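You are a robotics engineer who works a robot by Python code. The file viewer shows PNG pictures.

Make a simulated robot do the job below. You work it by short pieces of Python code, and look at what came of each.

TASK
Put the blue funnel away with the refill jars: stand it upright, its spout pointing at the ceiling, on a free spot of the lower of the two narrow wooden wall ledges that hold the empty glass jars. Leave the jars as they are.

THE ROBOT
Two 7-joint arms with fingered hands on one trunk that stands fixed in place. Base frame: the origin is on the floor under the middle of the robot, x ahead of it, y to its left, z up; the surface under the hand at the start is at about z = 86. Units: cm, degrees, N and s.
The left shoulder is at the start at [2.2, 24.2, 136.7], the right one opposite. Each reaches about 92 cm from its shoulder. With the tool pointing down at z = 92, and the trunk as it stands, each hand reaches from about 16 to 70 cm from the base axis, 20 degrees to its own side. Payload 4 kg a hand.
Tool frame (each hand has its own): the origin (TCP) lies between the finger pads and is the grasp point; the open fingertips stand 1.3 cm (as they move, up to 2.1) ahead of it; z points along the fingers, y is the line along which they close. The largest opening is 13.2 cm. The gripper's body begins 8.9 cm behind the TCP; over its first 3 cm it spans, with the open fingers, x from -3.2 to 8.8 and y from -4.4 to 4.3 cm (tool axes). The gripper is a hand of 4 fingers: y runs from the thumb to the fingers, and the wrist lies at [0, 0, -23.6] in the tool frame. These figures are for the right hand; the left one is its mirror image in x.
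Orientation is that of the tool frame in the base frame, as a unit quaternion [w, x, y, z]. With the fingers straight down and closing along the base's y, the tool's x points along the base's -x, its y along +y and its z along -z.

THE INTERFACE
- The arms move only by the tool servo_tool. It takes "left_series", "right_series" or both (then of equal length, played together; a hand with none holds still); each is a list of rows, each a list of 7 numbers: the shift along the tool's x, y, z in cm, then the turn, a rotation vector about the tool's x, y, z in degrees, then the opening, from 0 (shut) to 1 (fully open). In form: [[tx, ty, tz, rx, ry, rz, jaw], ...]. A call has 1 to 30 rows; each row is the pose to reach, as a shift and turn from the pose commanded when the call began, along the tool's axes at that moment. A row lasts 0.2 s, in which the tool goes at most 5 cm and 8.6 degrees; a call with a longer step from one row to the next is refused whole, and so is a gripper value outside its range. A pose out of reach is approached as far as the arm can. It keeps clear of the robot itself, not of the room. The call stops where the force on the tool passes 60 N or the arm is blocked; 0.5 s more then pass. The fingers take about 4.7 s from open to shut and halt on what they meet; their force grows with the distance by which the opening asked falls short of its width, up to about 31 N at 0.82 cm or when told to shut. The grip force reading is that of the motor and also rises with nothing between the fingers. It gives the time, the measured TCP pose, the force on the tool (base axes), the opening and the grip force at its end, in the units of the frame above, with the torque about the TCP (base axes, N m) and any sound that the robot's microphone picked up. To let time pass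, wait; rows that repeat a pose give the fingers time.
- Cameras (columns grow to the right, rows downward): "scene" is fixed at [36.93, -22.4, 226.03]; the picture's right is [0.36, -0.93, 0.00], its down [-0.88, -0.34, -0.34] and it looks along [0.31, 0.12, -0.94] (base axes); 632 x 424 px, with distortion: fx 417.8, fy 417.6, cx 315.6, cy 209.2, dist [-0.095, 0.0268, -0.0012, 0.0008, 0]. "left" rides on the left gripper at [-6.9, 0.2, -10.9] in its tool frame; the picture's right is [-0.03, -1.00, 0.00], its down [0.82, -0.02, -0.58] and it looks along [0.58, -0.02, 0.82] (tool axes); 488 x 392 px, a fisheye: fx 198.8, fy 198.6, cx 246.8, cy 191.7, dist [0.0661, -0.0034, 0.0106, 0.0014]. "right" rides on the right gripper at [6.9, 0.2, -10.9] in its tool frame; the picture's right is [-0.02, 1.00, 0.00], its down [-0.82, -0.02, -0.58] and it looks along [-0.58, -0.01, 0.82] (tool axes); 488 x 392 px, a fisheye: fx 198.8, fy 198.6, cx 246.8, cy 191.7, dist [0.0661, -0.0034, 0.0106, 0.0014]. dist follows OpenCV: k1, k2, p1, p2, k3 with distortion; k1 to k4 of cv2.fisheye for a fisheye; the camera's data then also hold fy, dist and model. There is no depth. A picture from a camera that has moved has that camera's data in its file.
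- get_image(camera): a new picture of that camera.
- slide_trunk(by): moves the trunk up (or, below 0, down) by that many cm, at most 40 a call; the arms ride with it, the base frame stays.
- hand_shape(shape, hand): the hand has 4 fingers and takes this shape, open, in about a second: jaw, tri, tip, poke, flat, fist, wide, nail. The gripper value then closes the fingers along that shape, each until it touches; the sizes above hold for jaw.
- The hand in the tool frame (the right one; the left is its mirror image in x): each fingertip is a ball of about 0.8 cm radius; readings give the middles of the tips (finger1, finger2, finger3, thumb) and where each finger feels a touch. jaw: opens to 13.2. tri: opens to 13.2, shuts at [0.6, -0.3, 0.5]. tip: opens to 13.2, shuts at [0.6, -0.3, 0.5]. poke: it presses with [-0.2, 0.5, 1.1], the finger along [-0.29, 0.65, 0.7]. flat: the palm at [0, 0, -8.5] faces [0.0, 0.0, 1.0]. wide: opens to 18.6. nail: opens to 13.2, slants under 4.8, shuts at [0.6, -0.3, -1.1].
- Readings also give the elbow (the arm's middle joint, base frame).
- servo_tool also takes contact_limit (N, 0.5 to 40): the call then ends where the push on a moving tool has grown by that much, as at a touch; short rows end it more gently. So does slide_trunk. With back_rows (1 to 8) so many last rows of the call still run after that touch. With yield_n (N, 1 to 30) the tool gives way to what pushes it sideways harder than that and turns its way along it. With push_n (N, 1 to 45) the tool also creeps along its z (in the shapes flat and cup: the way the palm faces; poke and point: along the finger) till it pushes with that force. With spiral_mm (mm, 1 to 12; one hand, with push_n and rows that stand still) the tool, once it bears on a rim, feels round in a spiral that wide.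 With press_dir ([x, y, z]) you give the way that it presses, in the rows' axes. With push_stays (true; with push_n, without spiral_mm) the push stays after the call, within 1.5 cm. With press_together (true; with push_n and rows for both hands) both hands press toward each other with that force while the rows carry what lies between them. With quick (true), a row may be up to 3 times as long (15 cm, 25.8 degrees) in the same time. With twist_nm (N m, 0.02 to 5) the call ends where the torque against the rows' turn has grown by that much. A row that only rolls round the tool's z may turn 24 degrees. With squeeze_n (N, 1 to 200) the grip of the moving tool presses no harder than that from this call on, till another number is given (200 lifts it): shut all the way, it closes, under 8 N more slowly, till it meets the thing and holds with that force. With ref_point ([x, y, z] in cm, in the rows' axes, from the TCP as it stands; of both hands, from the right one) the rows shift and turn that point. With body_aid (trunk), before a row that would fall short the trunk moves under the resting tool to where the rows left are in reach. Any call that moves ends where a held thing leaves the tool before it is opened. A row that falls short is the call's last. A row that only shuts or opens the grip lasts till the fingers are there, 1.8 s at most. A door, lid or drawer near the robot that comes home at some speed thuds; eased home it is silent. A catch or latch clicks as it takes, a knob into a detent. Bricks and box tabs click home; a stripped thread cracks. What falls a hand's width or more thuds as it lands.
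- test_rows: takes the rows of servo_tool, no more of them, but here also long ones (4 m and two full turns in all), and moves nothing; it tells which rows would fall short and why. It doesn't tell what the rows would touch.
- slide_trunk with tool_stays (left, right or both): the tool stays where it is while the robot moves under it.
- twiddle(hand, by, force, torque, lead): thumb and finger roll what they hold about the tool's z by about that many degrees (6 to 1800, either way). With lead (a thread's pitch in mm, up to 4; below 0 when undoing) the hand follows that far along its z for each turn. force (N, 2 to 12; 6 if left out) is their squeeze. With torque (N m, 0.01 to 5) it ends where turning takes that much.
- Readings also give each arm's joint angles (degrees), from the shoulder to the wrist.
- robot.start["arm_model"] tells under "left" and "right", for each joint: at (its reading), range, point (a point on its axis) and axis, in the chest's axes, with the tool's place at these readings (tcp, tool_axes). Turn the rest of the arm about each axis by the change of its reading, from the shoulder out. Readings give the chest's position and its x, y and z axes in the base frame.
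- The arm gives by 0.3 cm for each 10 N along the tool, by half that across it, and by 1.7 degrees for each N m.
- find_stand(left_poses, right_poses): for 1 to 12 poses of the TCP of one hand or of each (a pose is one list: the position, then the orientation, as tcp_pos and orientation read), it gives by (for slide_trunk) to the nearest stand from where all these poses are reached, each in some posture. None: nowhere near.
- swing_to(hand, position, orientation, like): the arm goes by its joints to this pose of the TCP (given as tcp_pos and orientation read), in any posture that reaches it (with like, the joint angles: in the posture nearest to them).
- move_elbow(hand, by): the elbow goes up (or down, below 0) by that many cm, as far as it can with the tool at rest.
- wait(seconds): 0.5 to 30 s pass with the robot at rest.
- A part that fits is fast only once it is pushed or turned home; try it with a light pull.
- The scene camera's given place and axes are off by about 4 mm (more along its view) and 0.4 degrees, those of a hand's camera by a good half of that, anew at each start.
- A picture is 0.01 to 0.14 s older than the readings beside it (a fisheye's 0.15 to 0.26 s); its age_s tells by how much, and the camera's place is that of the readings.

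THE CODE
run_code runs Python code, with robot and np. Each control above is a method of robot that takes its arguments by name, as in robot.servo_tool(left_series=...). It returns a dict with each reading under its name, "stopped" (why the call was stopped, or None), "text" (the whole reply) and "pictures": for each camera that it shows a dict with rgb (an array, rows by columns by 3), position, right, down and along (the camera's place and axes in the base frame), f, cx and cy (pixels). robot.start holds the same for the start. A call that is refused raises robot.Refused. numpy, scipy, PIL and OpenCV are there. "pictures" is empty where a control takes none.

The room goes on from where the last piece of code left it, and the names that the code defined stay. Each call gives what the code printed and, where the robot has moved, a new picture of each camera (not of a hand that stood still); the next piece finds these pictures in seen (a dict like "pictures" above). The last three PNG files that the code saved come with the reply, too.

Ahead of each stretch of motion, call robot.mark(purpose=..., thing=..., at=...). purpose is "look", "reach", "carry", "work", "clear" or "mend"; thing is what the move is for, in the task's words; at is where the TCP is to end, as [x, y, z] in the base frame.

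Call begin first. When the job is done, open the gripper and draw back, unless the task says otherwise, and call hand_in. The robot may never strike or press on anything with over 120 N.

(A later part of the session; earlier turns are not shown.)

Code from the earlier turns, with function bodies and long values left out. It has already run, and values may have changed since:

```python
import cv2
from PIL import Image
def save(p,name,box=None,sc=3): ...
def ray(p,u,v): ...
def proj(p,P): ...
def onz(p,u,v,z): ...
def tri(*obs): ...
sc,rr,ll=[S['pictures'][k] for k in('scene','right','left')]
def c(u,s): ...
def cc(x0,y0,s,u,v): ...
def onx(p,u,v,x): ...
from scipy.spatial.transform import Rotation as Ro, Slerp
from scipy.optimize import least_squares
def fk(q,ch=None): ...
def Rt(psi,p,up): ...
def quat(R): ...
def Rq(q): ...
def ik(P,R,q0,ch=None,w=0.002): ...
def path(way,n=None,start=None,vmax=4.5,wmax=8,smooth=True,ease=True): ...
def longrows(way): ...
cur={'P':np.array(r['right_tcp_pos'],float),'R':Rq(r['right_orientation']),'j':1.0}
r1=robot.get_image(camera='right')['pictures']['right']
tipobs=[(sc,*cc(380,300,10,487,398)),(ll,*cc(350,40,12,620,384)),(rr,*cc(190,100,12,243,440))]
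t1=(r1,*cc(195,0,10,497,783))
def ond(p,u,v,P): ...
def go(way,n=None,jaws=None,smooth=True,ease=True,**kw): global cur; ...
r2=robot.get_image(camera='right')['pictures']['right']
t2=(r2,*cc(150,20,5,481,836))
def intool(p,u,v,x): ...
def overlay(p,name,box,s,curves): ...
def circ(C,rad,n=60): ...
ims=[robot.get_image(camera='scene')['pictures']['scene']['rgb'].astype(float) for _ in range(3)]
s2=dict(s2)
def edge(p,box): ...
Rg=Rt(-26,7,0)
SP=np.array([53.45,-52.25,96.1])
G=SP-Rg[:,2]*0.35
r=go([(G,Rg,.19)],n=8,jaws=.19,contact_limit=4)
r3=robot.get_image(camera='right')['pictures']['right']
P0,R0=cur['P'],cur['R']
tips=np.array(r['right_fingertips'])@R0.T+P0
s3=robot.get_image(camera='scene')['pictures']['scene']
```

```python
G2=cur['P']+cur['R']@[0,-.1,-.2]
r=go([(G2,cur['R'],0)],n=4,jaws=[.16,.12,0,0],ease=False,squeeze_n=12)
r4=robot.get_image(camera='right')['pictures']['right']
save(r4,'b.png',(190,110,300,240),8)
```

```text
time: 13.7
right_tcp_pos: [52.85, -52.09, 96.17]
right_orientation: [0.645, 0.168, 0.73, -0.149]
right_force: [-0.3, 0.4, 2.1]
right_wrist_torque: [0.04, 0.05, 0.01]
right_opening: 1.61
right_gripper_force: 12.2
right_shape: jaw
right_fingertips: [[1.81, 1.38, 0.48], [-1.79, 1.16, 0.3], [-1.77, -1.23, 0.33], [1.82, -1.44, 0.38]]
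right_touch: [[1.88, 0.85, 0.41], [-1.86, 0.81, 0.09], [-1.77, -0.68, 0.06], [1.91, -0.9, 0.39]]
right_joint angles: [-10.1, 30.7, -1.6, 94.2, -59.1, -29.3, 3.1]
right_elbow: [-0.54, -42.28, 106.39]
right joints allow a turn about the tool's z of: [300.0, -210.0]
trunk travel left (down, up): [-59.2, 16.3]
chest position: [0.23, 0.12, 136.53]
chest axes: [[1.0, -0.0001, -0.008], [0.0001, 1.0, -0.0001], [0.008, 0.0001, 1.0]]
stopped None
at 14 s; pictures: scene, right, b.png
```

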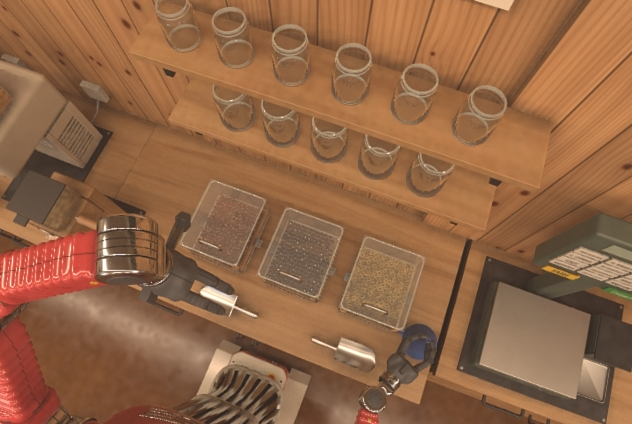

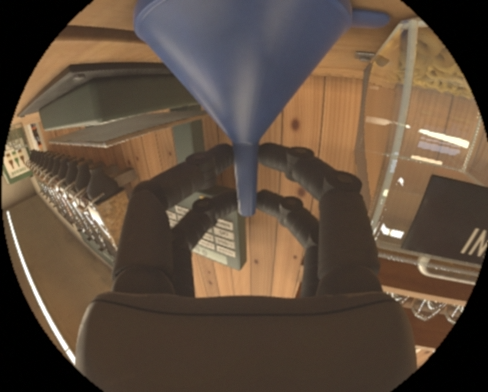

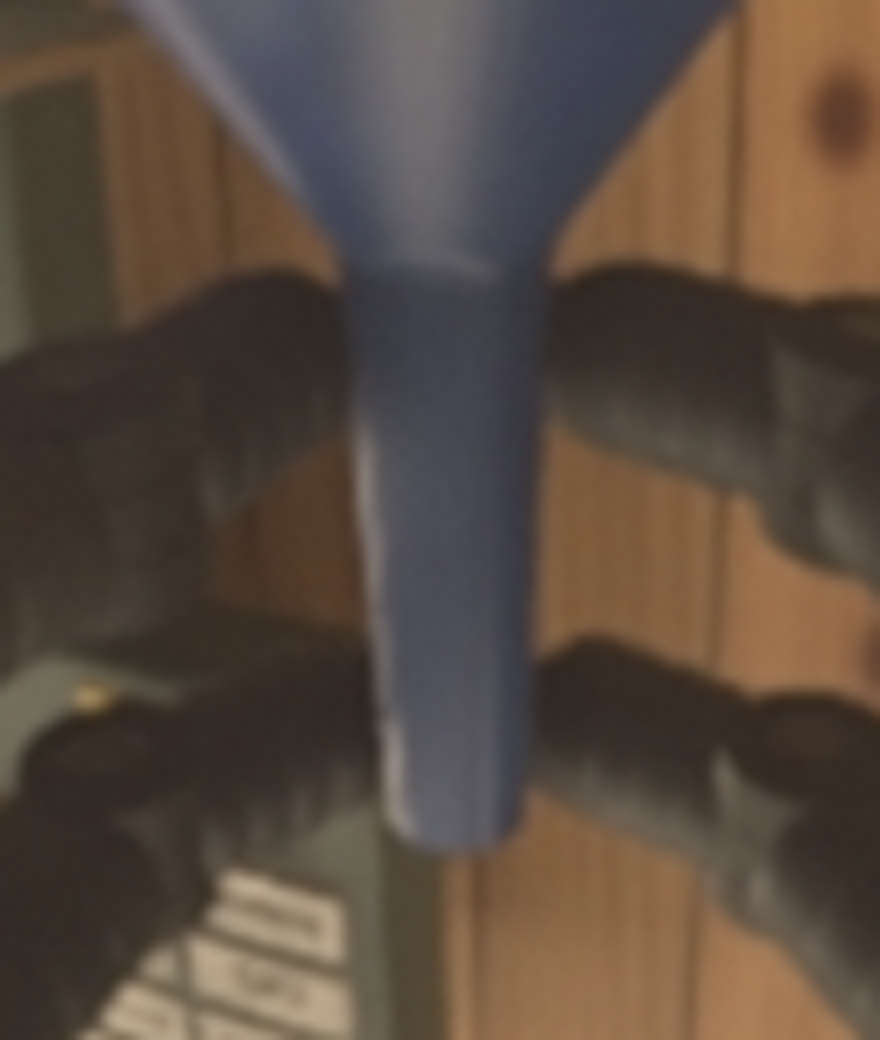

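```python
Pg,Rgm=cur['P'].copy(),cur['R'].copy()
robot.mark(purpose='carry',thing='blue funnel',at=[85,-43.8,142.2])
r=go([(Pg+[-.5,-1.2,6],Rgm,0)],n=5)
r5=robot.get_image(camera='right')['pictures']['right']
save(np.hstack([r4['rgb'][:240,120:400],r5['rgb'][:240,120:400]]),'b.png',None,3)
Rp=Ro.from_euler('z',33,degrees=True).as_matrix()@Rgm
print(robot.test_rows(right_series=longrows([([53,-53,114],Rgm),([66,-45,144.5],Rp),([85.3,-44,143.5],Rp),([85.3,-44,141],Rp)]))['text'])
```

```text
time: 15.2
right_tcp_pos: [51.98, -53.28, 102.14]
right_orientation: [0.646, 0.168, 0.729, -0.15]
right_force: [-0.4, 0.3, -1.0]
right_wrist_torque: [-0.03, 0.02, -0.01]
right_opening: 1.6
right_gripper_force: 12.1
right_shape: jaw
right_fingertips: [[1.81, 1.38, 0.48], [-1.92, 1.09, 0.29], [-1.79, -1.11, 0.35], [1.82, -1.44, 0.38]]
right_touch: [[1.89, 0.91, 0.4], [-1.81, 0.65, -0.03], [-1.81, -0.64, -0.06], [1.98, -0.9, 0.38]]
right_joint angles: [-13.2, 39.4, -1.0, 104.3, -44.5, -35.8, -4.5]
right_elbow: [-1.33, -46.57, 109.06]
right joints allow a turn about the tool's z of: [240.0, -200.0]
trunk travel left (down, up): [-59.2, 16.3]
chest position: [0.25, 0.1, 136.47]
chest axes: [[1.0, -0.0001, -0.0082], [0.0001, 1.0, 0.0001], [0.0082, -0.0001, 1.0]]
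stopped None
every row is in reach
right fingertips at the last pose, as now bent (base frame): [[85.5, -42.6, 139.2], [85.8, -42.9, 142.8], [86.1, -45.0, 142.8], [85.8, -45.4, 139.2]]
at 15 s; pictures: scene, right, b.png
```

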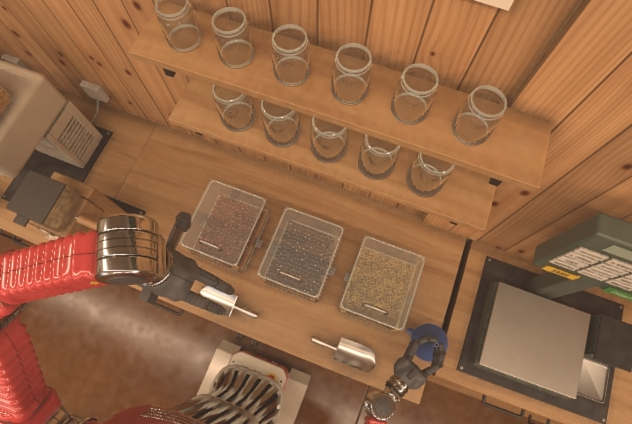

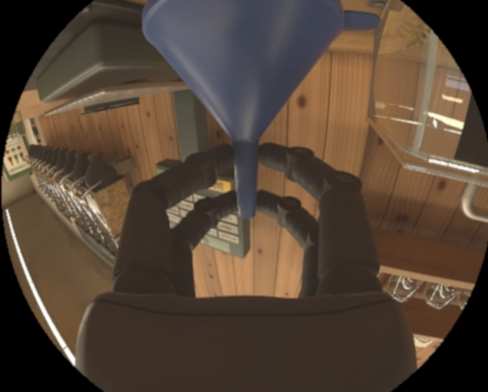

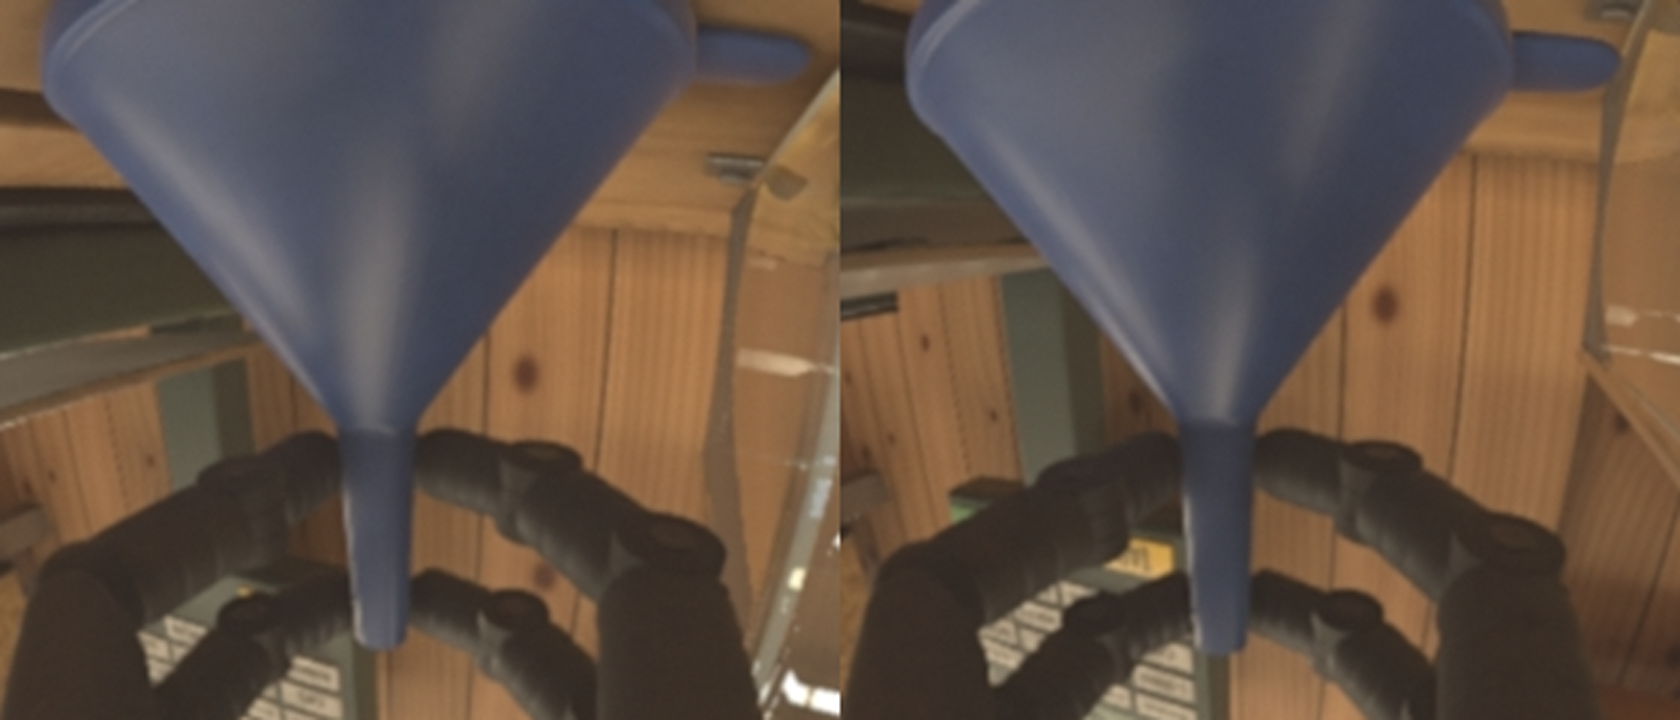

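```python
def sil(p):
    im=p['rgb'].astype(float);b=(im[...,2]-im[...,0])/(im.sum(2)/3+10)
    box=(110,0,410,240)
    b=cv2.resize(b[box[1]:box[3],box[0]:box[2]],None,fx=4,fy=4,interpolation=cv2.INTER_CUBIC)
    m=(b>0.0).astype(np.uint8);m=cv2.morphologyEx(m,cv2.MORPH_OPEN,np.ones((9,9),np.uint8));m=cv2.morphologyEx(m,cv2.MORPH_CLOSE,np.ones((25,25),np.uint8))
    E=[]
    n,lab,st,_=cv2.connectedComponentsWithStats(m);m=lab==(1+np.argmax(st[1:,4]))
    for v in range(8,m.shape[0],8):
        u=np.nonzero(m[v])[0]
        if len(u): E+=[(u[0],v),(u[-1],v)]
    vs,us=np.nonzero(m);E+=[(us[vs==vs.max()].mean(),vs.max())]*6
    return (np.array(E)+.5)/4-.5+box[:2]
from scipy.spatial import ConvexHull
def rings(sh):
    Rr,hb,rn,hn,rt,ht=sh
    return [circ([0,0,0],Rr,48),circ([0,0,hb],Rr,48),circ([0,0,hn],rn,16),circ([0,0,ht],rt,16)]
def resid(p,E,sh,B,Rm):
    U=[proj(p,a@Rm.T+B) for a in rings(sh)]
    D=[]
    for i in range(3):
        eq=ConvexHull(np.vstack(U[i:i+2])).equations
        D.append((E@eq[:,:2].T+eq[:,2]).max(1))
    return np.min(D,0)
def resid(p,E,sh,B,Rm):
    o=np.array(p['position']);A=np.stack([p['right'],p['down']*.9+p['along']*.436,p['along']*.9-p['down']*.436],1)
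    def pin(X): Q=X@A;return 200*Q[:,:2]/Q[:,2:]
    U=[pin(a@Rm.T+B-o) for a in rings(sh)];e=pin(E);D=[]
    for i in range(3):
        eq=ConvexHull(np.vstack(U[i:i+2])).equations
        D.append((e@eq[:,:2].T+eq[:,2]).max(1))
    return np.min(D,0)
def rays(p): return np.array([ray(p,*e)[1] for e in sil(p)])
Es=[(p,rays(p)) for p in(r1,r2,r3)]
s=least_squares(lambda a:np.r_[np.concatenate([resid(p,E,a[3:],a[:3],np.eye(3)) for p,E in Es]),[(a[0]-53.15)*8]*20],[53.2,-52.1,85.9,5.5,1,.8,7.6,.6,12.8],loss='soft_l1',f_scale=1)
print(s.x.round(2),np.median(np.abs(s.fun)));sh=s.x[3:]
def fit(p,P,R):
    E=rays(p)
    def un(a):
        Rm=Ro.from_rotvec([a[3],a[4],0]).as_matrix();return a[:3],Rm
    s=least_squares(lambda a:resid(p,E,sh,*un(a)),[*(P+R[:,2]*.5-[0,0,10.2]),0.01,0.01],loss='cauchy',f_scale=1.5,x_scale=[1,1,1,.1,.1])
    B,Rm=un(s.x);print('base',B.round(2),'axis',Rm[:,2].round(3),'tilt',np.degrees(np.arccos(Rm[2,2])).round(1),'tool',(R.T@(B-P)).round(2),(R.T@Rm[:,2]).round(3),np.median(np.abs(s.fun)).round(2))
    return R.T@(B-P),R.T@Rm[:,2]
fit(r3,P0,R0);fit(r4,Pg,Rgm);Bt,At=fit(r5,cur['P'],cur['R'])
for p in(14,18,22):
    Rq_=Rt(6,p,0)
    print(p,robot.test_rows(right_series=longrows([([53,-53,114],Rgm),([66,-45,144.5],Rq_),([85,-44,143.5],Rq_),([85,-44,141],Rq_)]))['text'].split('\n')[0])
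```

```text
[ 53.22 -52.2   86.48   5.49   0.25   0.7    6.87   0.44  11.9 ] 0.8069317531190168
base [ 53.29 -52.32  86.53] axis [-0.001  0.016  1.   ] tilt 0.9 tool [ 9.45 -0.37  1.51] [-0.991  0.014 -0.129] 0.26
base [ 53.04 -52.28  86.61] axis [-0.017  0.02   1.   ] tilt 1.5 tool [ 9.46 -0.08  1.43] [-0.989  0.01  -0.147] 0.39
base [ 53.19 -53.87  92.42] axis [-0.105  0.062  0.992] tilt 7.0 tool [9.48 0.02 2.5 ] [-0.971  0.008 -0.24 ] 0.31
14 every row is in reach
18 every row is in reach
22 every row is in reach
at 15 s; pictures: scene
```

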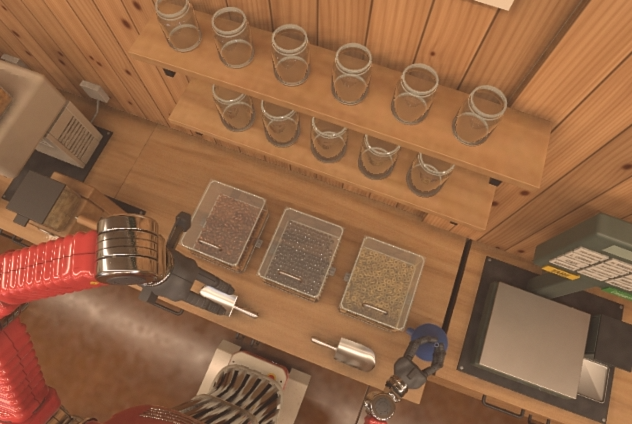

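```python
Rp=Rt(7,13,0)
r=go([([53,-53,116],Rt(-20,9,0),0),([67,-45,144],Rp,0)],n=17)
r6=robot.get_image(camera='right')['pictures']['right']
Bt,At=fit(r6,cur['P'],cur['R'])
save(r6,'b.png',None,3)
```

```text
time: 19.3
right_tcp_pos: [67.27, -44.94, 144.01]
right_orientation: [0.622, -0.048, 0.781, 0.038]
right_force: [0.2, 0.0, -0.2]
right_wrist_torque: [-0.01, -0.01, -0.01]
right_opening: 1.48
right_gripper_force: 12.5
right_shape: jaw
right_fingertips: [[1.81, 1.38, 0.48], [-1.81, 0.58, 0.16], [-1.77, -0.48, 0.14], [1.82, -1.44, 0.38]]
right_touch: [[1.91, 0.93, 0.4], -, -, [1.91, -0.88, 0.39]]
right_joint angles: [-23.2, 120.4, 20.7, 96.6, 52.7, -10.0, -24.0]
right_elbow: [12.41, -54.15, 153.05]
right joints allow a turn about the tool's z of: [230.0, -290.0]
trunk travel left (down, up): [-59.2, 16.3]
chest position: [0.27, 0.08, 136.51]
chest axes: [[1.0, -0.0001, -0.0083], [0.0001, 1.0, 0.0003], [0.0083, -0.0003, 1.0]]
stopped None
base [ 69.22 -44.77 134.48] axis [-0.277 -0.033  0.96 ] tilt 16.2 tool [ 8.86 -0.07  4.04] [-0.874  0.001 -0.487] 0.5
at 19 s; pictures: scene, right, b.png
```

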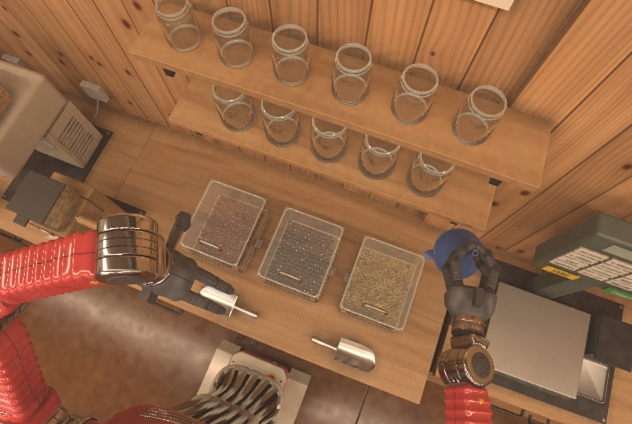

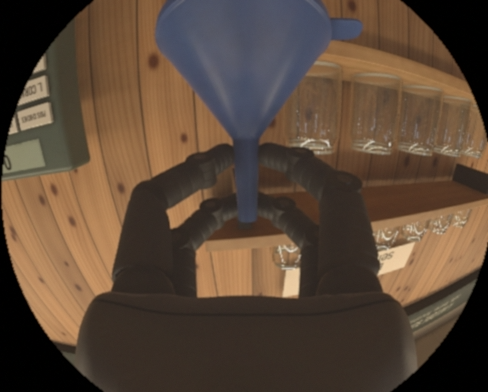

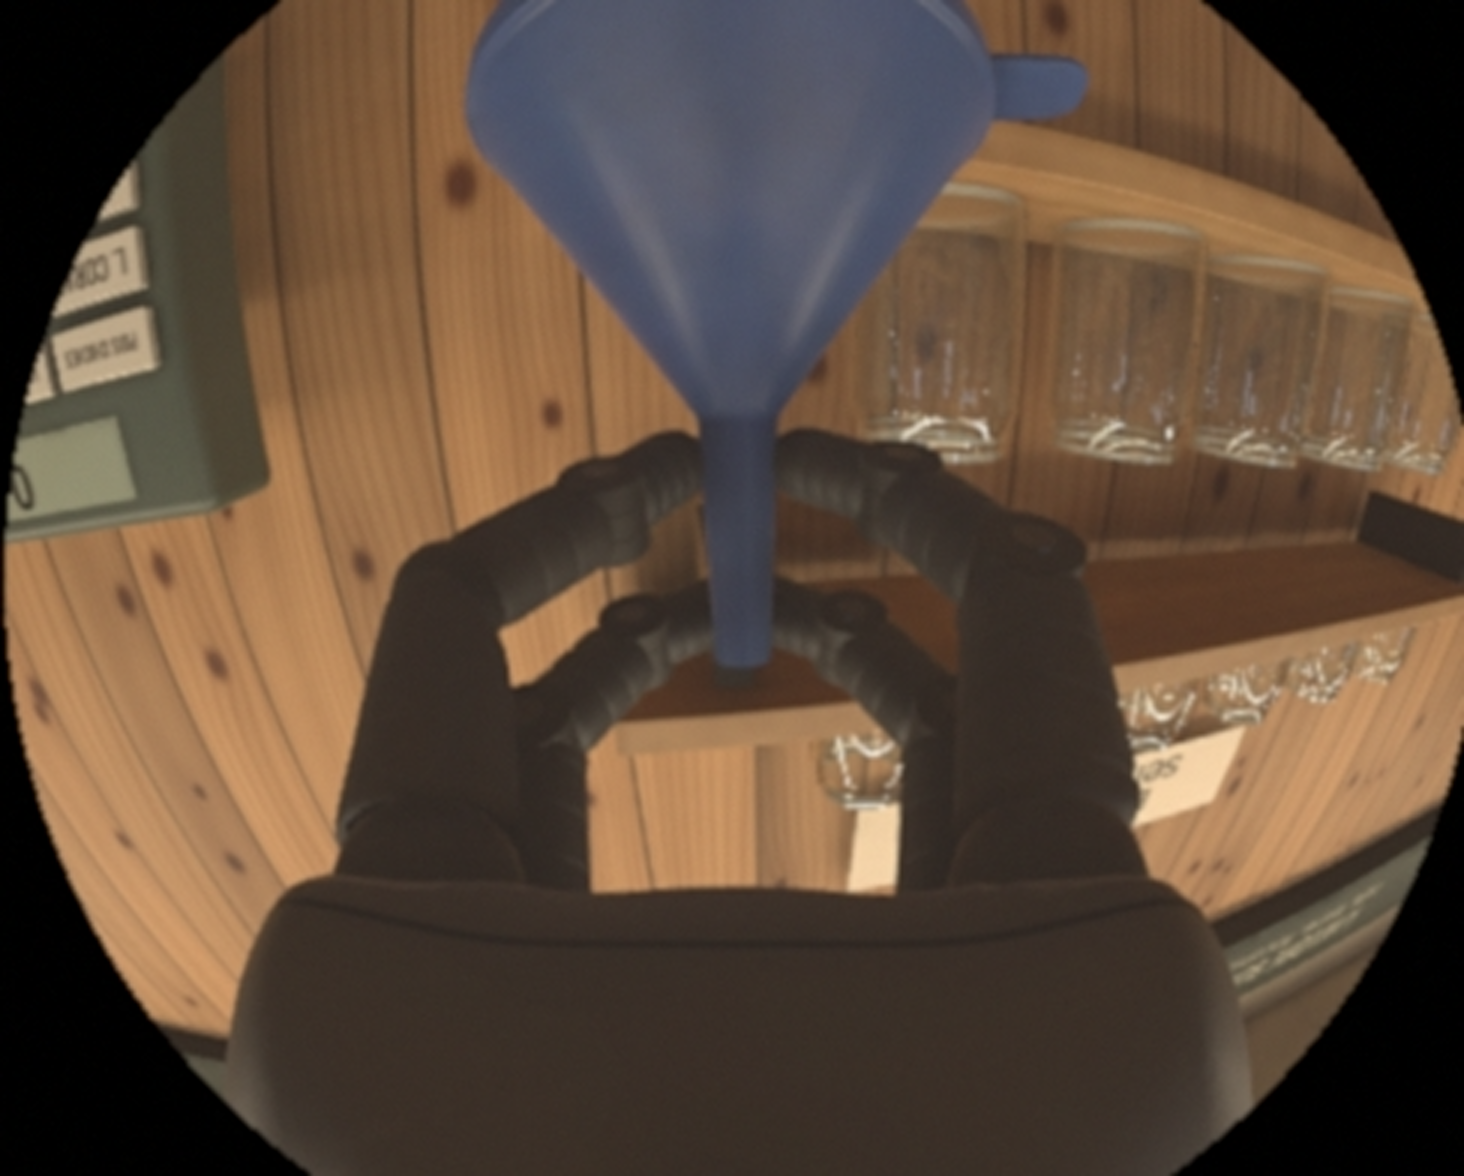

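```python
save(r6,'a.png',(280,20,420,170),8)
s6=robot.get_image(camera='scene')['pictures']['scene']
Bw=cur['P']+cur['R']@Bt;Aw=cur['R']@At
Rm=Ro.align_vectors([Aw],[[0,0,1]])[0].as_matrix()
overlay(s6,'b.png',(395,150,515,290),8,[(a@Rm.T+Bw,(0,255,0)) for a in rings(sh)]+[(circ([85.3,-32.1,131.7],4.5),(255,255,0))])
print('upFR',tri((sc,*cc(390,70,6,899,707)),(r1,*cc(275,170,8,123,920)),(r6,c(618,3),c(756,3))))
for p,psi in((24,5),(26,5),(28,5),(28,2)):
    Rq_=Rt(psi,p,0);T=np.array([85,-43.8,132.4])-Rq_@Bt
    print(p,psi,T,np.linalg.norm(T+[0,0,1.3]-23.6*Rq_[:,2]-[2.2,-24.2,136.6]),robot.test_rows(right_series=longrows([(T+[0,0,1.3],Rq_),(T-[0,0,1],Rq_)]))['text'].split('\n')[0])
```

```text
upFR (array([ 78.14, -49.84, 158.03]), [0.12, 0.14, 0.21])
24 5 [ 84.9067446  -43.74229211 142.13213849] 66.91681358968637 every row is in reach
26 5 [ 85.2451522  -43.71268528 142.12927659] 67.71017809669979 right hand would fall short: row 1, 2 (row 1: joint 1, 2 at its end (1 is at the shoulder); short by 0.7 cm and 0.0 degrees; another posture of the arm reaches the last pose; with body_aid the robot looks for a place from which the rows are in reach)
28 5 [ 85.58325415 -43.68310519 142.11456106] 68.5254974920961 right hand would fall short: row 1, 2 (row 1: joint 1, 2 at its end (1 is at the shoulder); short by 1.3 cm and 1.0 degrees; another posture of the arm reaches the last pose; with body_aid the robot looks for a place from which the rows are in reach)
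28 2 [ 85.58857262 -43.71379055 142.11456106] 68.14773605423585 right hand would fall short: row 1, 2 (row 1: joint 1, 2 at its end (1 is at the shoulder); short by 1.2 cm and 1.0 degrees; another posture of the arm reaches the last pose; with body_aid the robot looks for a place from which the rows are in reach)
at 19 s; pictures: scene, a.png, b.png
```

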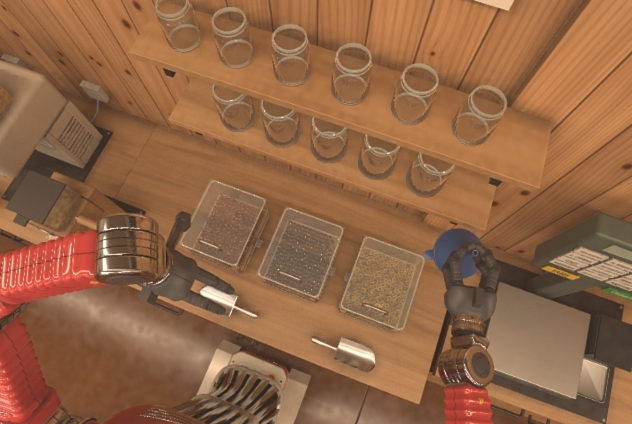

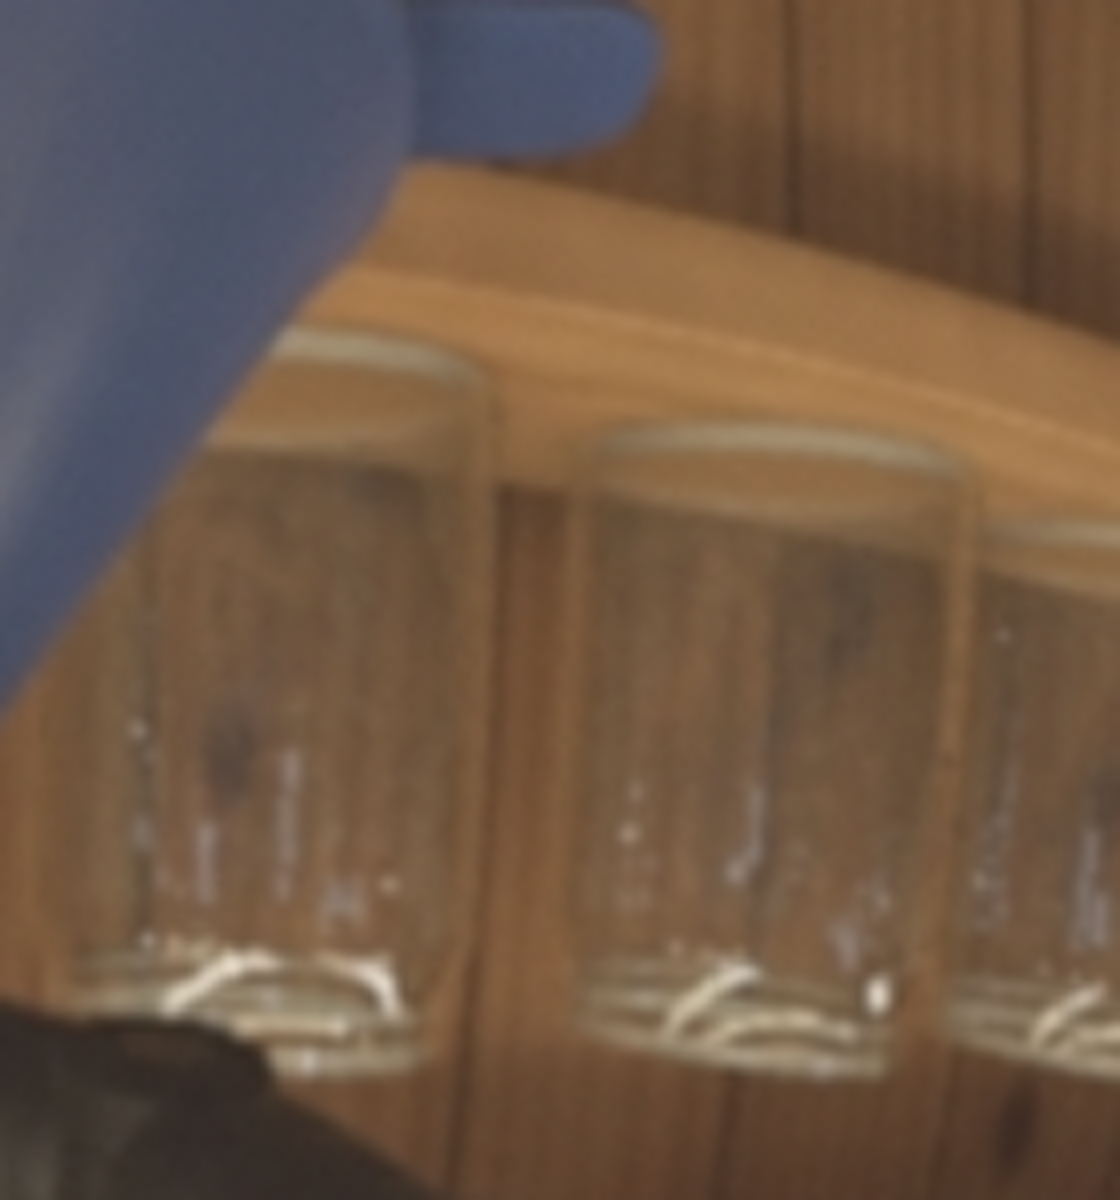

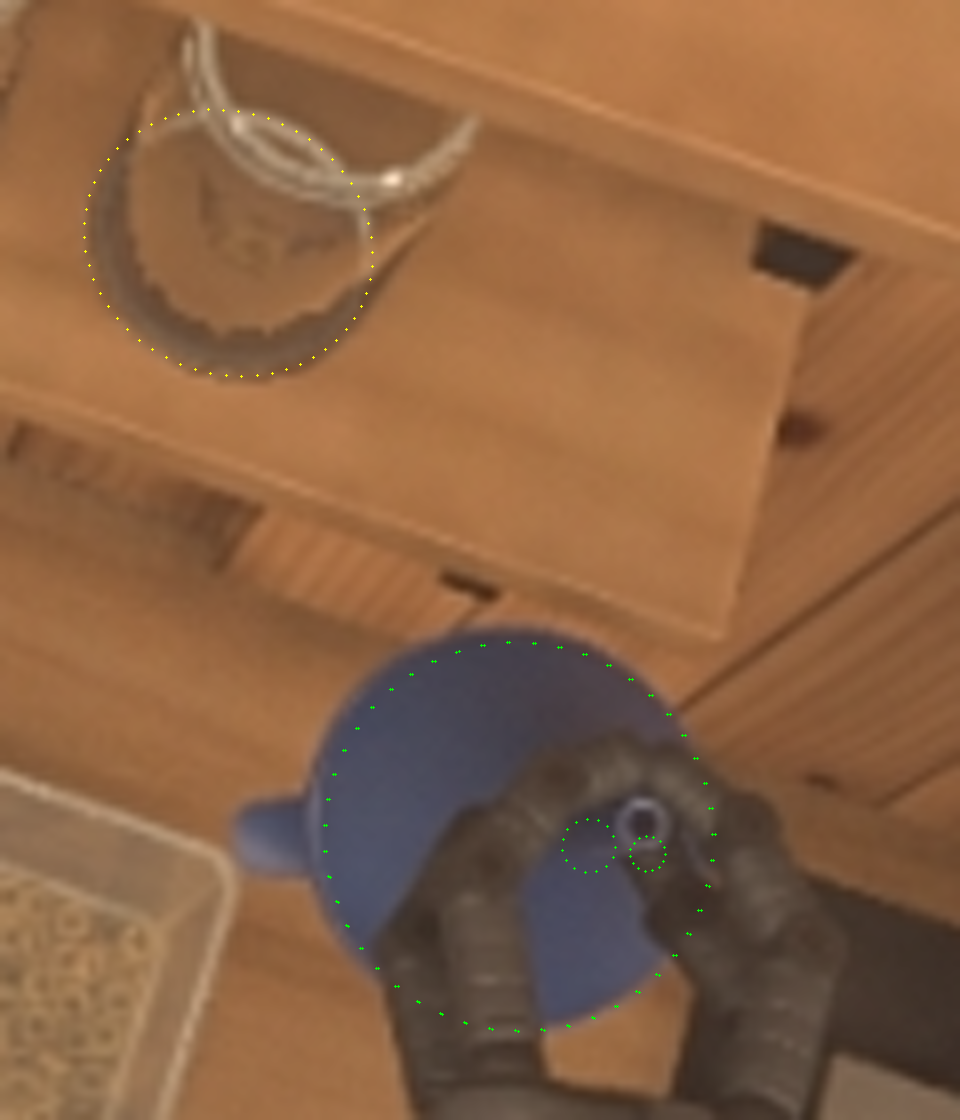

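```python
print([onx(r6,*cc(280,20,8,u,v),78.1).round(2) for u,v in[(380,270),(620,315),(1000,412)]])
print('jar edges',[ond(r6,*cc(280,20,8,u,v),np.array([85.3,-32.3,135])).round(2) for u,v in[(497,450),(30,800),(300,1070)]])
for p,psi in((23,10),(24,10),(22,12),(23,12)):
    Rq_=Rt(psi,p,0);T=np.array([84.4,-44.0,132.4])-Rq_@Bt
    rows,_,_=path([([74,-45,144.2],Rq_,0),(T+[0,0,1.5],Rq_,0),(T-[0,0,1],Rq_,0)],n=14)
    print(p,psi,T,np.linalg.norm(T+[0,0,1.5]-23.6*Rq_[:,2]-[2.2,-24.2,136.6]),robot.test_rows(right_series=rows)['text'].split('\n')[0])
```

```text
[array([ 78.1 , -33.92, 132.07]), array([ 78.1 , -29.59, 132.1 ]), array([ 78.1 , -20.92, 132.14])]
jar edges [array([ 83.51, -28.45, 133.43]), array([ 87.31, -36.61, 140.64]), array([ 84.89, -31.42, 145.89])]
23 10 [ 84.13481422 -43.98013113 142.12912268] 66.9626568481576 every row is in reach
24 10 [ 84.30206989 -43.95063945 142.13213849] 67.33299393827149 every row is in reach
22 12 [ 83.9682346  -44.02469263 142.12314329] 67.00504501748874 every row is in reach
23 12 [ 84.13428235 -43.98939809 142.12912268] 67.36125636584177 every row is in reach
at 19 s; pictures: scene
```

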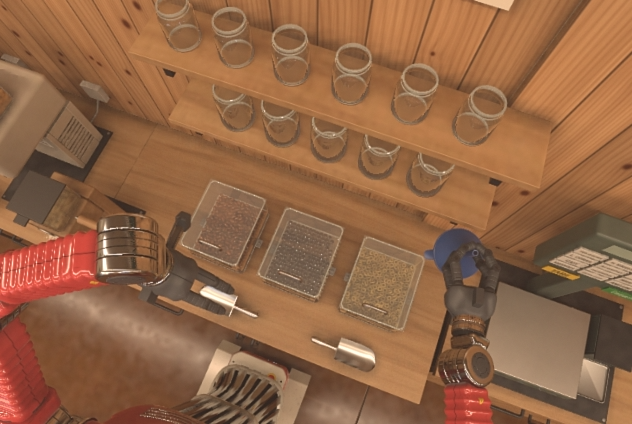

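```python
Rp=Rt(10,23,0)
robot.mark(purpose='carry',thing='blue funnel',at=[84.2,-44,142.4])
r=go([([71,-45,144.2],Rt(9,21,0),0),([78.5,-44.4,144.1],Rp,0)],n=10)
r7=robot.get_image(camera='right')['pictures']['right']
Bt,At=fit(r7,cur['P'],cur['R'])
s7=robot.get_image(camera='scene')['pictures']['scene']
Bw=cur['P']+cur['R']@Bt;Aw=cur['R']@At
Rm=Ro.align_vectors([Aw],[[0,0,1]])[0].as_matrix()
overlay(s7,'b.png',(395,150,515,290),8,[(a@Rm.T+Bw,(0,255,0)) for a in rings(sh)]+[(circ([84.4,-43.7,132.1],5.65),(255,255,0))])
```

```text
time: 22.5
right_tcp_pos: [78.42, -44.43, 144.07]
right_orientation: [0.55, -0.071, 0.831, 0.046]
right_force: [-0.4, -0.5, 0.2]
right_wrist_torque: [0.0, 0.02, 0.02]
right_opening: 1.48
right_gripper_force: 11.6
right_shape: jaw
right_fingertips: [[1.81, 1.38, 0.48], [-1.81, 0.58, 0.16], [-1.77, -0.48, 0.14], [1.82, -1.44, 0.38]]
right_touch: [[1.83, 0.91, 0.43], -, -, [1.87, -0.96, 0.38]]
right_joint angles: [-41.7, 147.0, 13.2, 60.3, 14.2, 19.6, 37.4]
right_elbow: [24.79, -43.09, 156.81]
right joints allow a turn about the tool's z of: [130.0, -260.0]
trunk travel left (down, up): [-59.2, 16.3]
chest position: [0.18, 0.02, 136.61]
chest axes: [[1.0, 0.0, -0.0084], [0.0, 1.0, 0.0001], [0.0084, -0.0001, 1.0]]
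stopped None
base [ 78.56 -44.31 134.5 ] axis [-0.106 -0.018  0.994] tilt 6.1 tool [8.74 0.11 3.89] [-0.873 -0.001 -0.487] 0.5
at 22 s; pictures: scene, right, b.png
```

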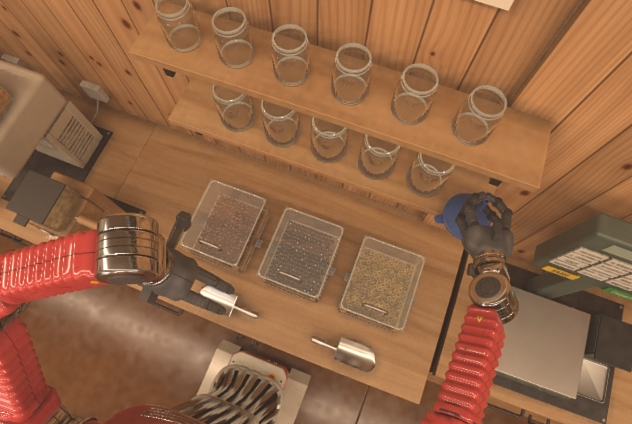

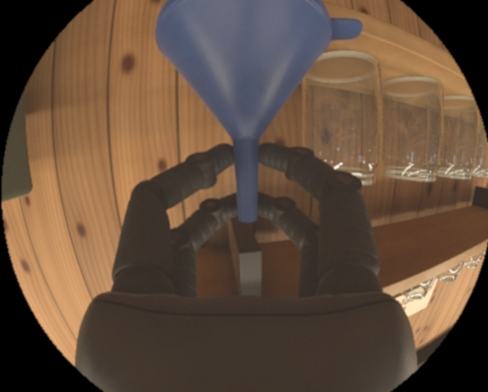

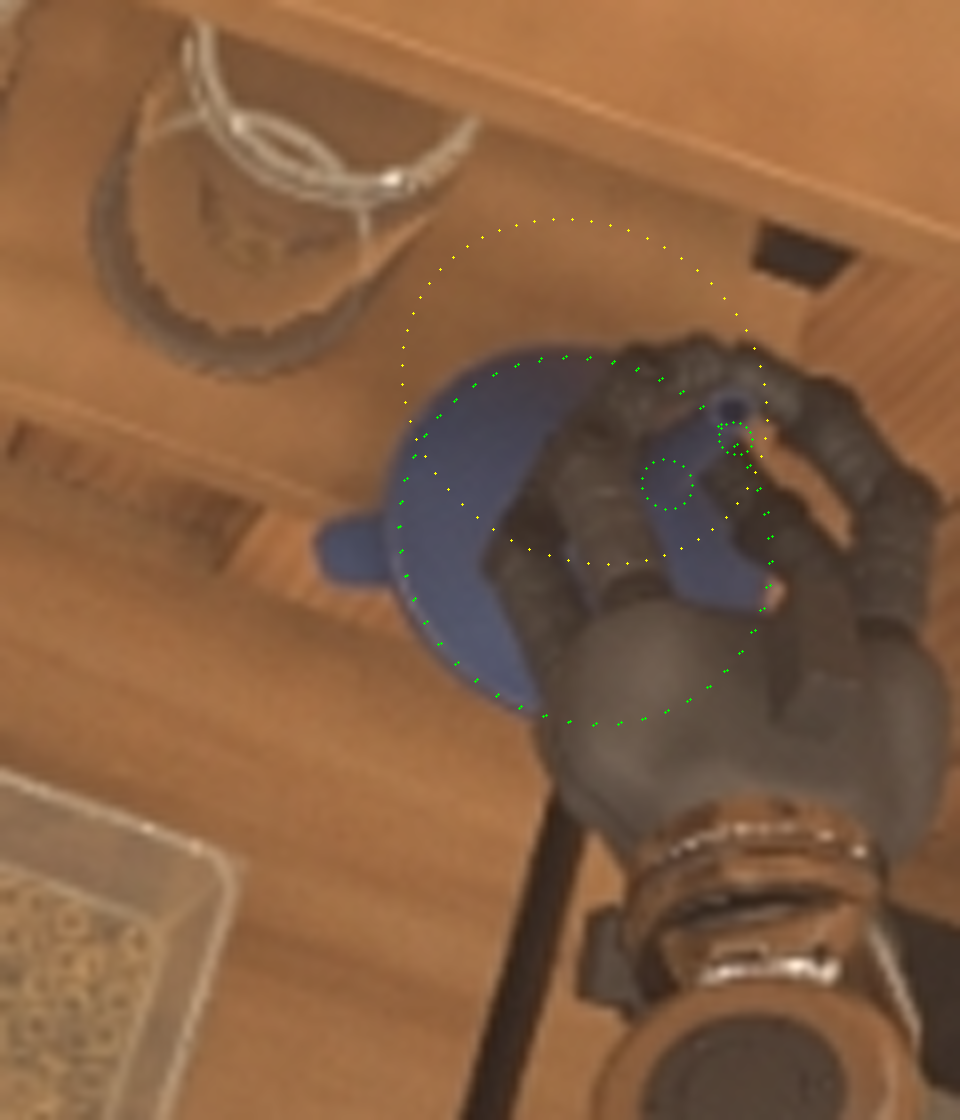

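```python
r=go([([84.2,-44.05,143.7],Rp,0)],n=8,contact_limit=4)
if not r['stopped']:
    r=go([([84.2,-44.05,141.5],Rp,0)],n=14,ease=False,contact_limit=2.5)
r8=robot.get_image(camera='right')['pictures']['right']
Bt,At=fit(r8,cur['P'],cur['R'])
s8=robot.get_image(camera='scene')['pictures']['scene']
overlay(s8,'b.png',(395,150,515,290),8,[(circ([84.4,-43.7,132.1],5.65),(255,255,0))])
```

```text
time: 25.4
right_tcp_pos: [84.08, -44.0, 143.82]
right_orientation: [0.551, -0.075, 0.83, 0.051]
right_force: [0.6, -0.3, -1.2]
right_wrist_torque: [0.0, -0.03, 0.01]
right_opening: 1.48
right_gripper_force: 11.9
right_shape: jaw
right_fingertips: [[1.81, 1.38, 0.48], [-1.81, 0.58, 0.16], [-1.77, -0.48, 0.14], [1.82, -1.44, 0.38]]
right_touch: [[1.91, 0.86, 0.44], -, -, [1.87, -0.92, 0.39]]
right_joint angles: [-62.9, 146.9, 48.0, 33.2, -25.7, 32.3, 56.8]
right_elbow: [30.81, -41.69, 148.45]
right joints allow a turn about the tool's z of: [110.0, -230.0]
trunk travel left (down, up): [-59.2, 16.3]
chest position: [0.35, -0.08, 136.43]
chest axes: [[1.0, 0.0, -0.0089], [0.0, 1.0, 0.0], [0.0089, 0.0, 1.0]]
stopped None
time: 28.0
right_tcp_pos: [84.27, -43.98, 142.53]
right_orientation: [0.549, -0.071, 0.831, 0.048]
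right_force: [-0.2, -1.0, -0.3]
right_wrist_torque: [-0.04, 0.06, 0.0]
right_opening: 1.47
right_gripper_force: 12.3
right_shape: jaw
right_fingertips: [[1.81, 1.38, 0.48], [-1.86, 0.52, 0.14], [-1.77, -0.48, 0.14], [1.82, -1.44, 0.38]]
right_touch: [[1.91, 0.97, 0.44], -, -, [1.8, -0.96, 0.38]]
right_joint angles: [-63.1, 146.4, 46.9, 35.3, -25.7, 30.1, 57.6]
right_elbow: [30.6, -41.88, 148.2]
right joints allow a turn about the tool's z of: [110.0, -230.0]
trunk travel left (down, up): [-59.2, 16.4]
chest position: [0.32, -0.08, 136.43]
chest axes: [[1.0, 0.0, -0.0086], [0.0, 1.0, 0.0], [0.0086, 0.0, 1.0]]
stopped in row 11 (right hand): the force on the tool changed by as much as was asked; the commanded pose now lies on the row's line, as far along as the tool got
stopped stopped in row 11 (right hand): the force on the tool changed by as much as was asked; the commanded pose now lies on the row's line, as far along as the tool got
base [ 84.36 -44.04 132.84] axis [-0.063 -0.014  0.998] tilt 3.7 tool [ 8.88 -0.09  3.87] [-0.893 -0.001 -0.45 ] 0.62
at 28 s; pictures: scene, right, b.png
```

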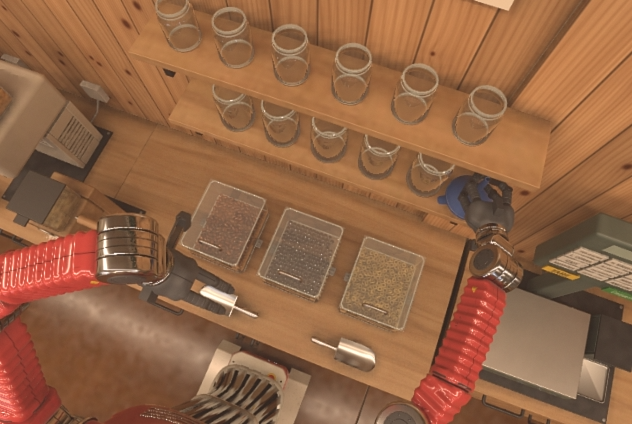

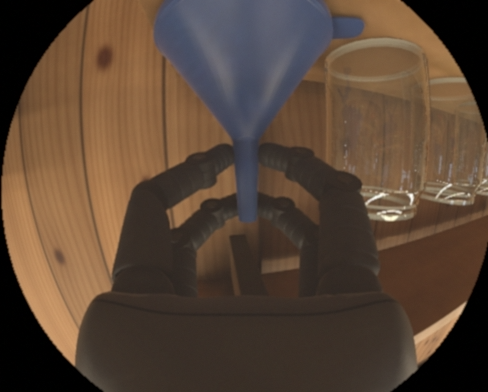

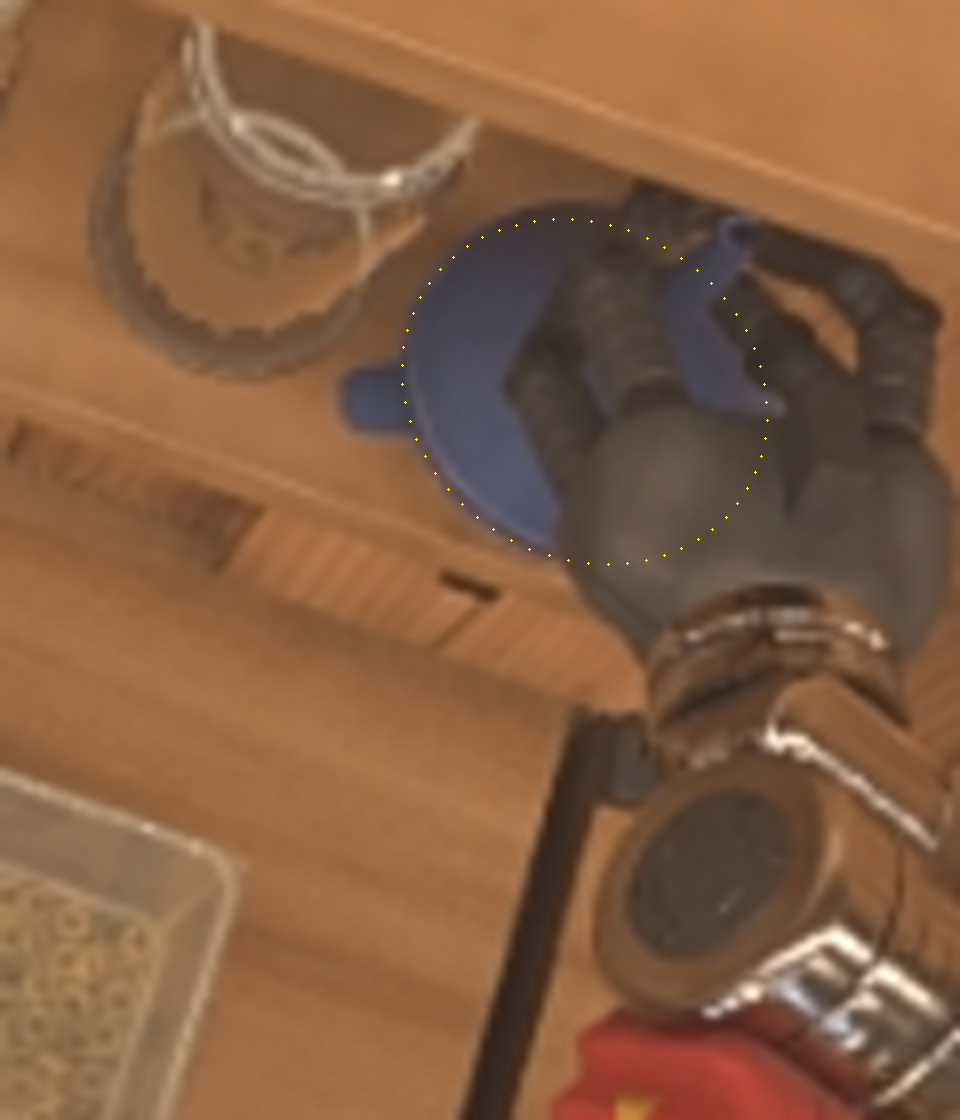

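```python
robot.mark(purpose='clear',thing='blue funnel',at=[64,-47.5,145])
r=go([(cur['P'],cur['R'],.3)],n=1,ease=False,jaws=.3)
r9=robot.get_image(camera='right')['pictures']['right']
Bt,At=fit(r9,cur['P'],cur['R'])
s9=robot.get_image(camera='scene')['pictures']['scene']
save(s9,'b.png',(395,150,515,290),8)
```

```text
time: 29.4
right_tcp_pos: [84.16, -44.11, 142.52]
right_orientation: [0.549, -0.071, 0.831, 0.048]
right_force: [0.2, -0.1, -0.3]
right_mean force: [0.21, 0.23, 0.65]
right_wrist_torque: [-0.01, -0.01, 0.03]
right_opening: 3.86
right_gripper_force: 0.0
right_shape: jaw
right_fingertips: [[1.76, 2.8, 0.5], [-1.82, 2.72, 0.47], [-1.8, -2.62, 0.48], [1.78, -2.63, 0.52]]
right_joint angles: [-62.8, 146.1, 46.6, 35.9, -25.8, 29.9, 57.8]
right_elbow: [30.64, -42.01, 148.54]
right joints allow a turn about the tool's z of: [110.0, -230.0]
trunk travel left (down, up): [-59.2, 16.4]
chest position: [0.33, -0.09, 136.43]
chest axes: [[1.0, 0.0, -0.0087], [0.0, 1.0, 0.0001], [0.0087, -0.0001, 1.0]]
stopped None
base [ 83.53 -44.18 132.54] axis [-0.018 -0.004  1.   ] tilt 1.1 tool [9.43 0.02 3.33] [-0.913  0.    -0.409] 0.62
at 29 s; pictures: scene, right, b.png
```

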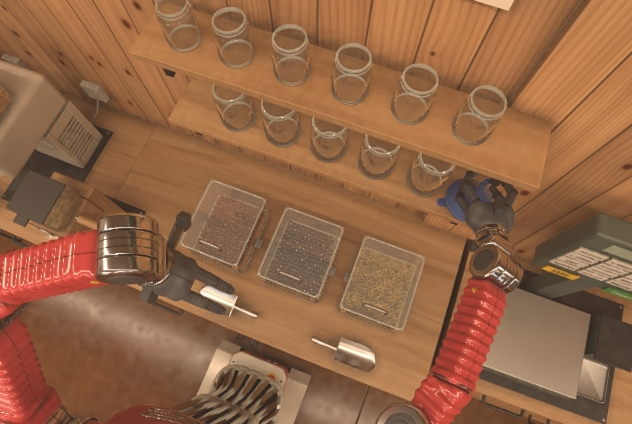

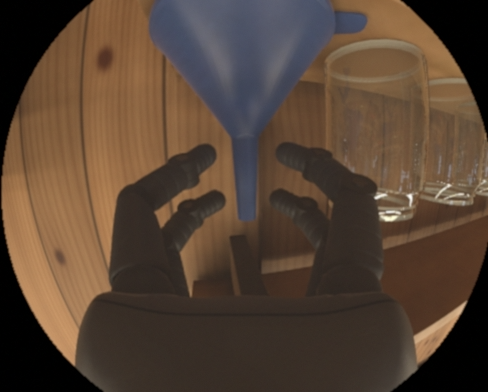

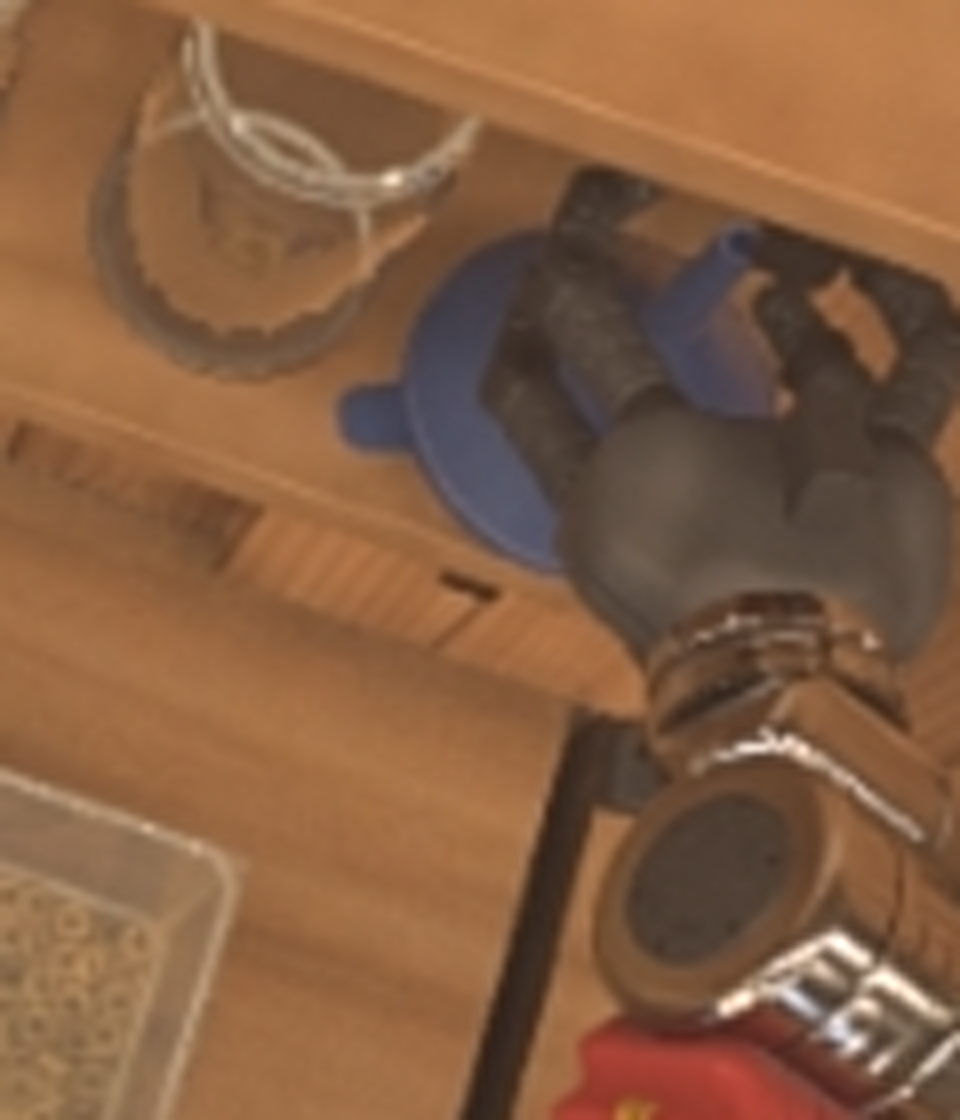

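```python
h=np.array([np.cos(np.radians(10)),np.sin(np.radians(10)),0]);P=cur['P'].copy()
way=[(P-h*6+[0,0,.8],cur['R'],.3),(P-h*21+[0,0,2],cur['R'],1)]
print(robot.test_rows(right_series=path(way,n=16)[0])['text'])
r=go(way,n=16,jaws=[.3]*5+[1]*11)
r10=robot.get_image(camera='right')['pictures']['right']
s10=robot.get_image(camera='scene')['pictures']['scene']
save(s10,'a.png',(395,150,515,290),8)
save(r10,'b.png',(150,0,370,170),5)
d=np.abs(s10['rgb'].astype(float)-sc['rgb']).clip(0,63)*4
save(d.astype(np.uint8),'c.png',None,2)
```

```text
every row is in reach
right fingertips at the last pose, as now bent (base frame): [[62.8, -45.0, 142.5], [64.2, -44.9, 145.8], [65.1, -50.2, 145.8], [63.8, -50.5, 142.5]]
time: 33.2
right_tcp_pos: [63.36, -47.85, 144.45]
right_orientation: [0.549, -0.071, 0.831, 0.048]
right_force: [0.4, 0.4, 0.0]
right_wrist_torque: [-0.01, -0.02, 0.01]
right_opening: 13.15
right_gripper_force: 0.1
right_shape: jaw
right_fingertips: [[1.79, 7.48, 0.56], [-1.83, 7.41, 0.56], [-1.84, -7.34, 0.5], [1.82, -7.45, 0.55]]
right_joint angles: [-10.5, 126.5, 5.5, 93.5, -40.9, 14.8, 75.6]
right_elbow: [9.25, -52.48, 156.57]
right joints allow a turn about the tool's z of: [180.0, -270.0]
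trunk travel left (down, up): [-59.2, 16.4]
chest position: [0.3, -0.08, 136.44]
chest axes: [[1.0, 0.0, -0.0085], [0.0, 1.0, 0.0], [0.0085, 0.0, 1.0]]
stopped None
at 33 s; pictures: scene, right, a.png, b.png, c.png
```

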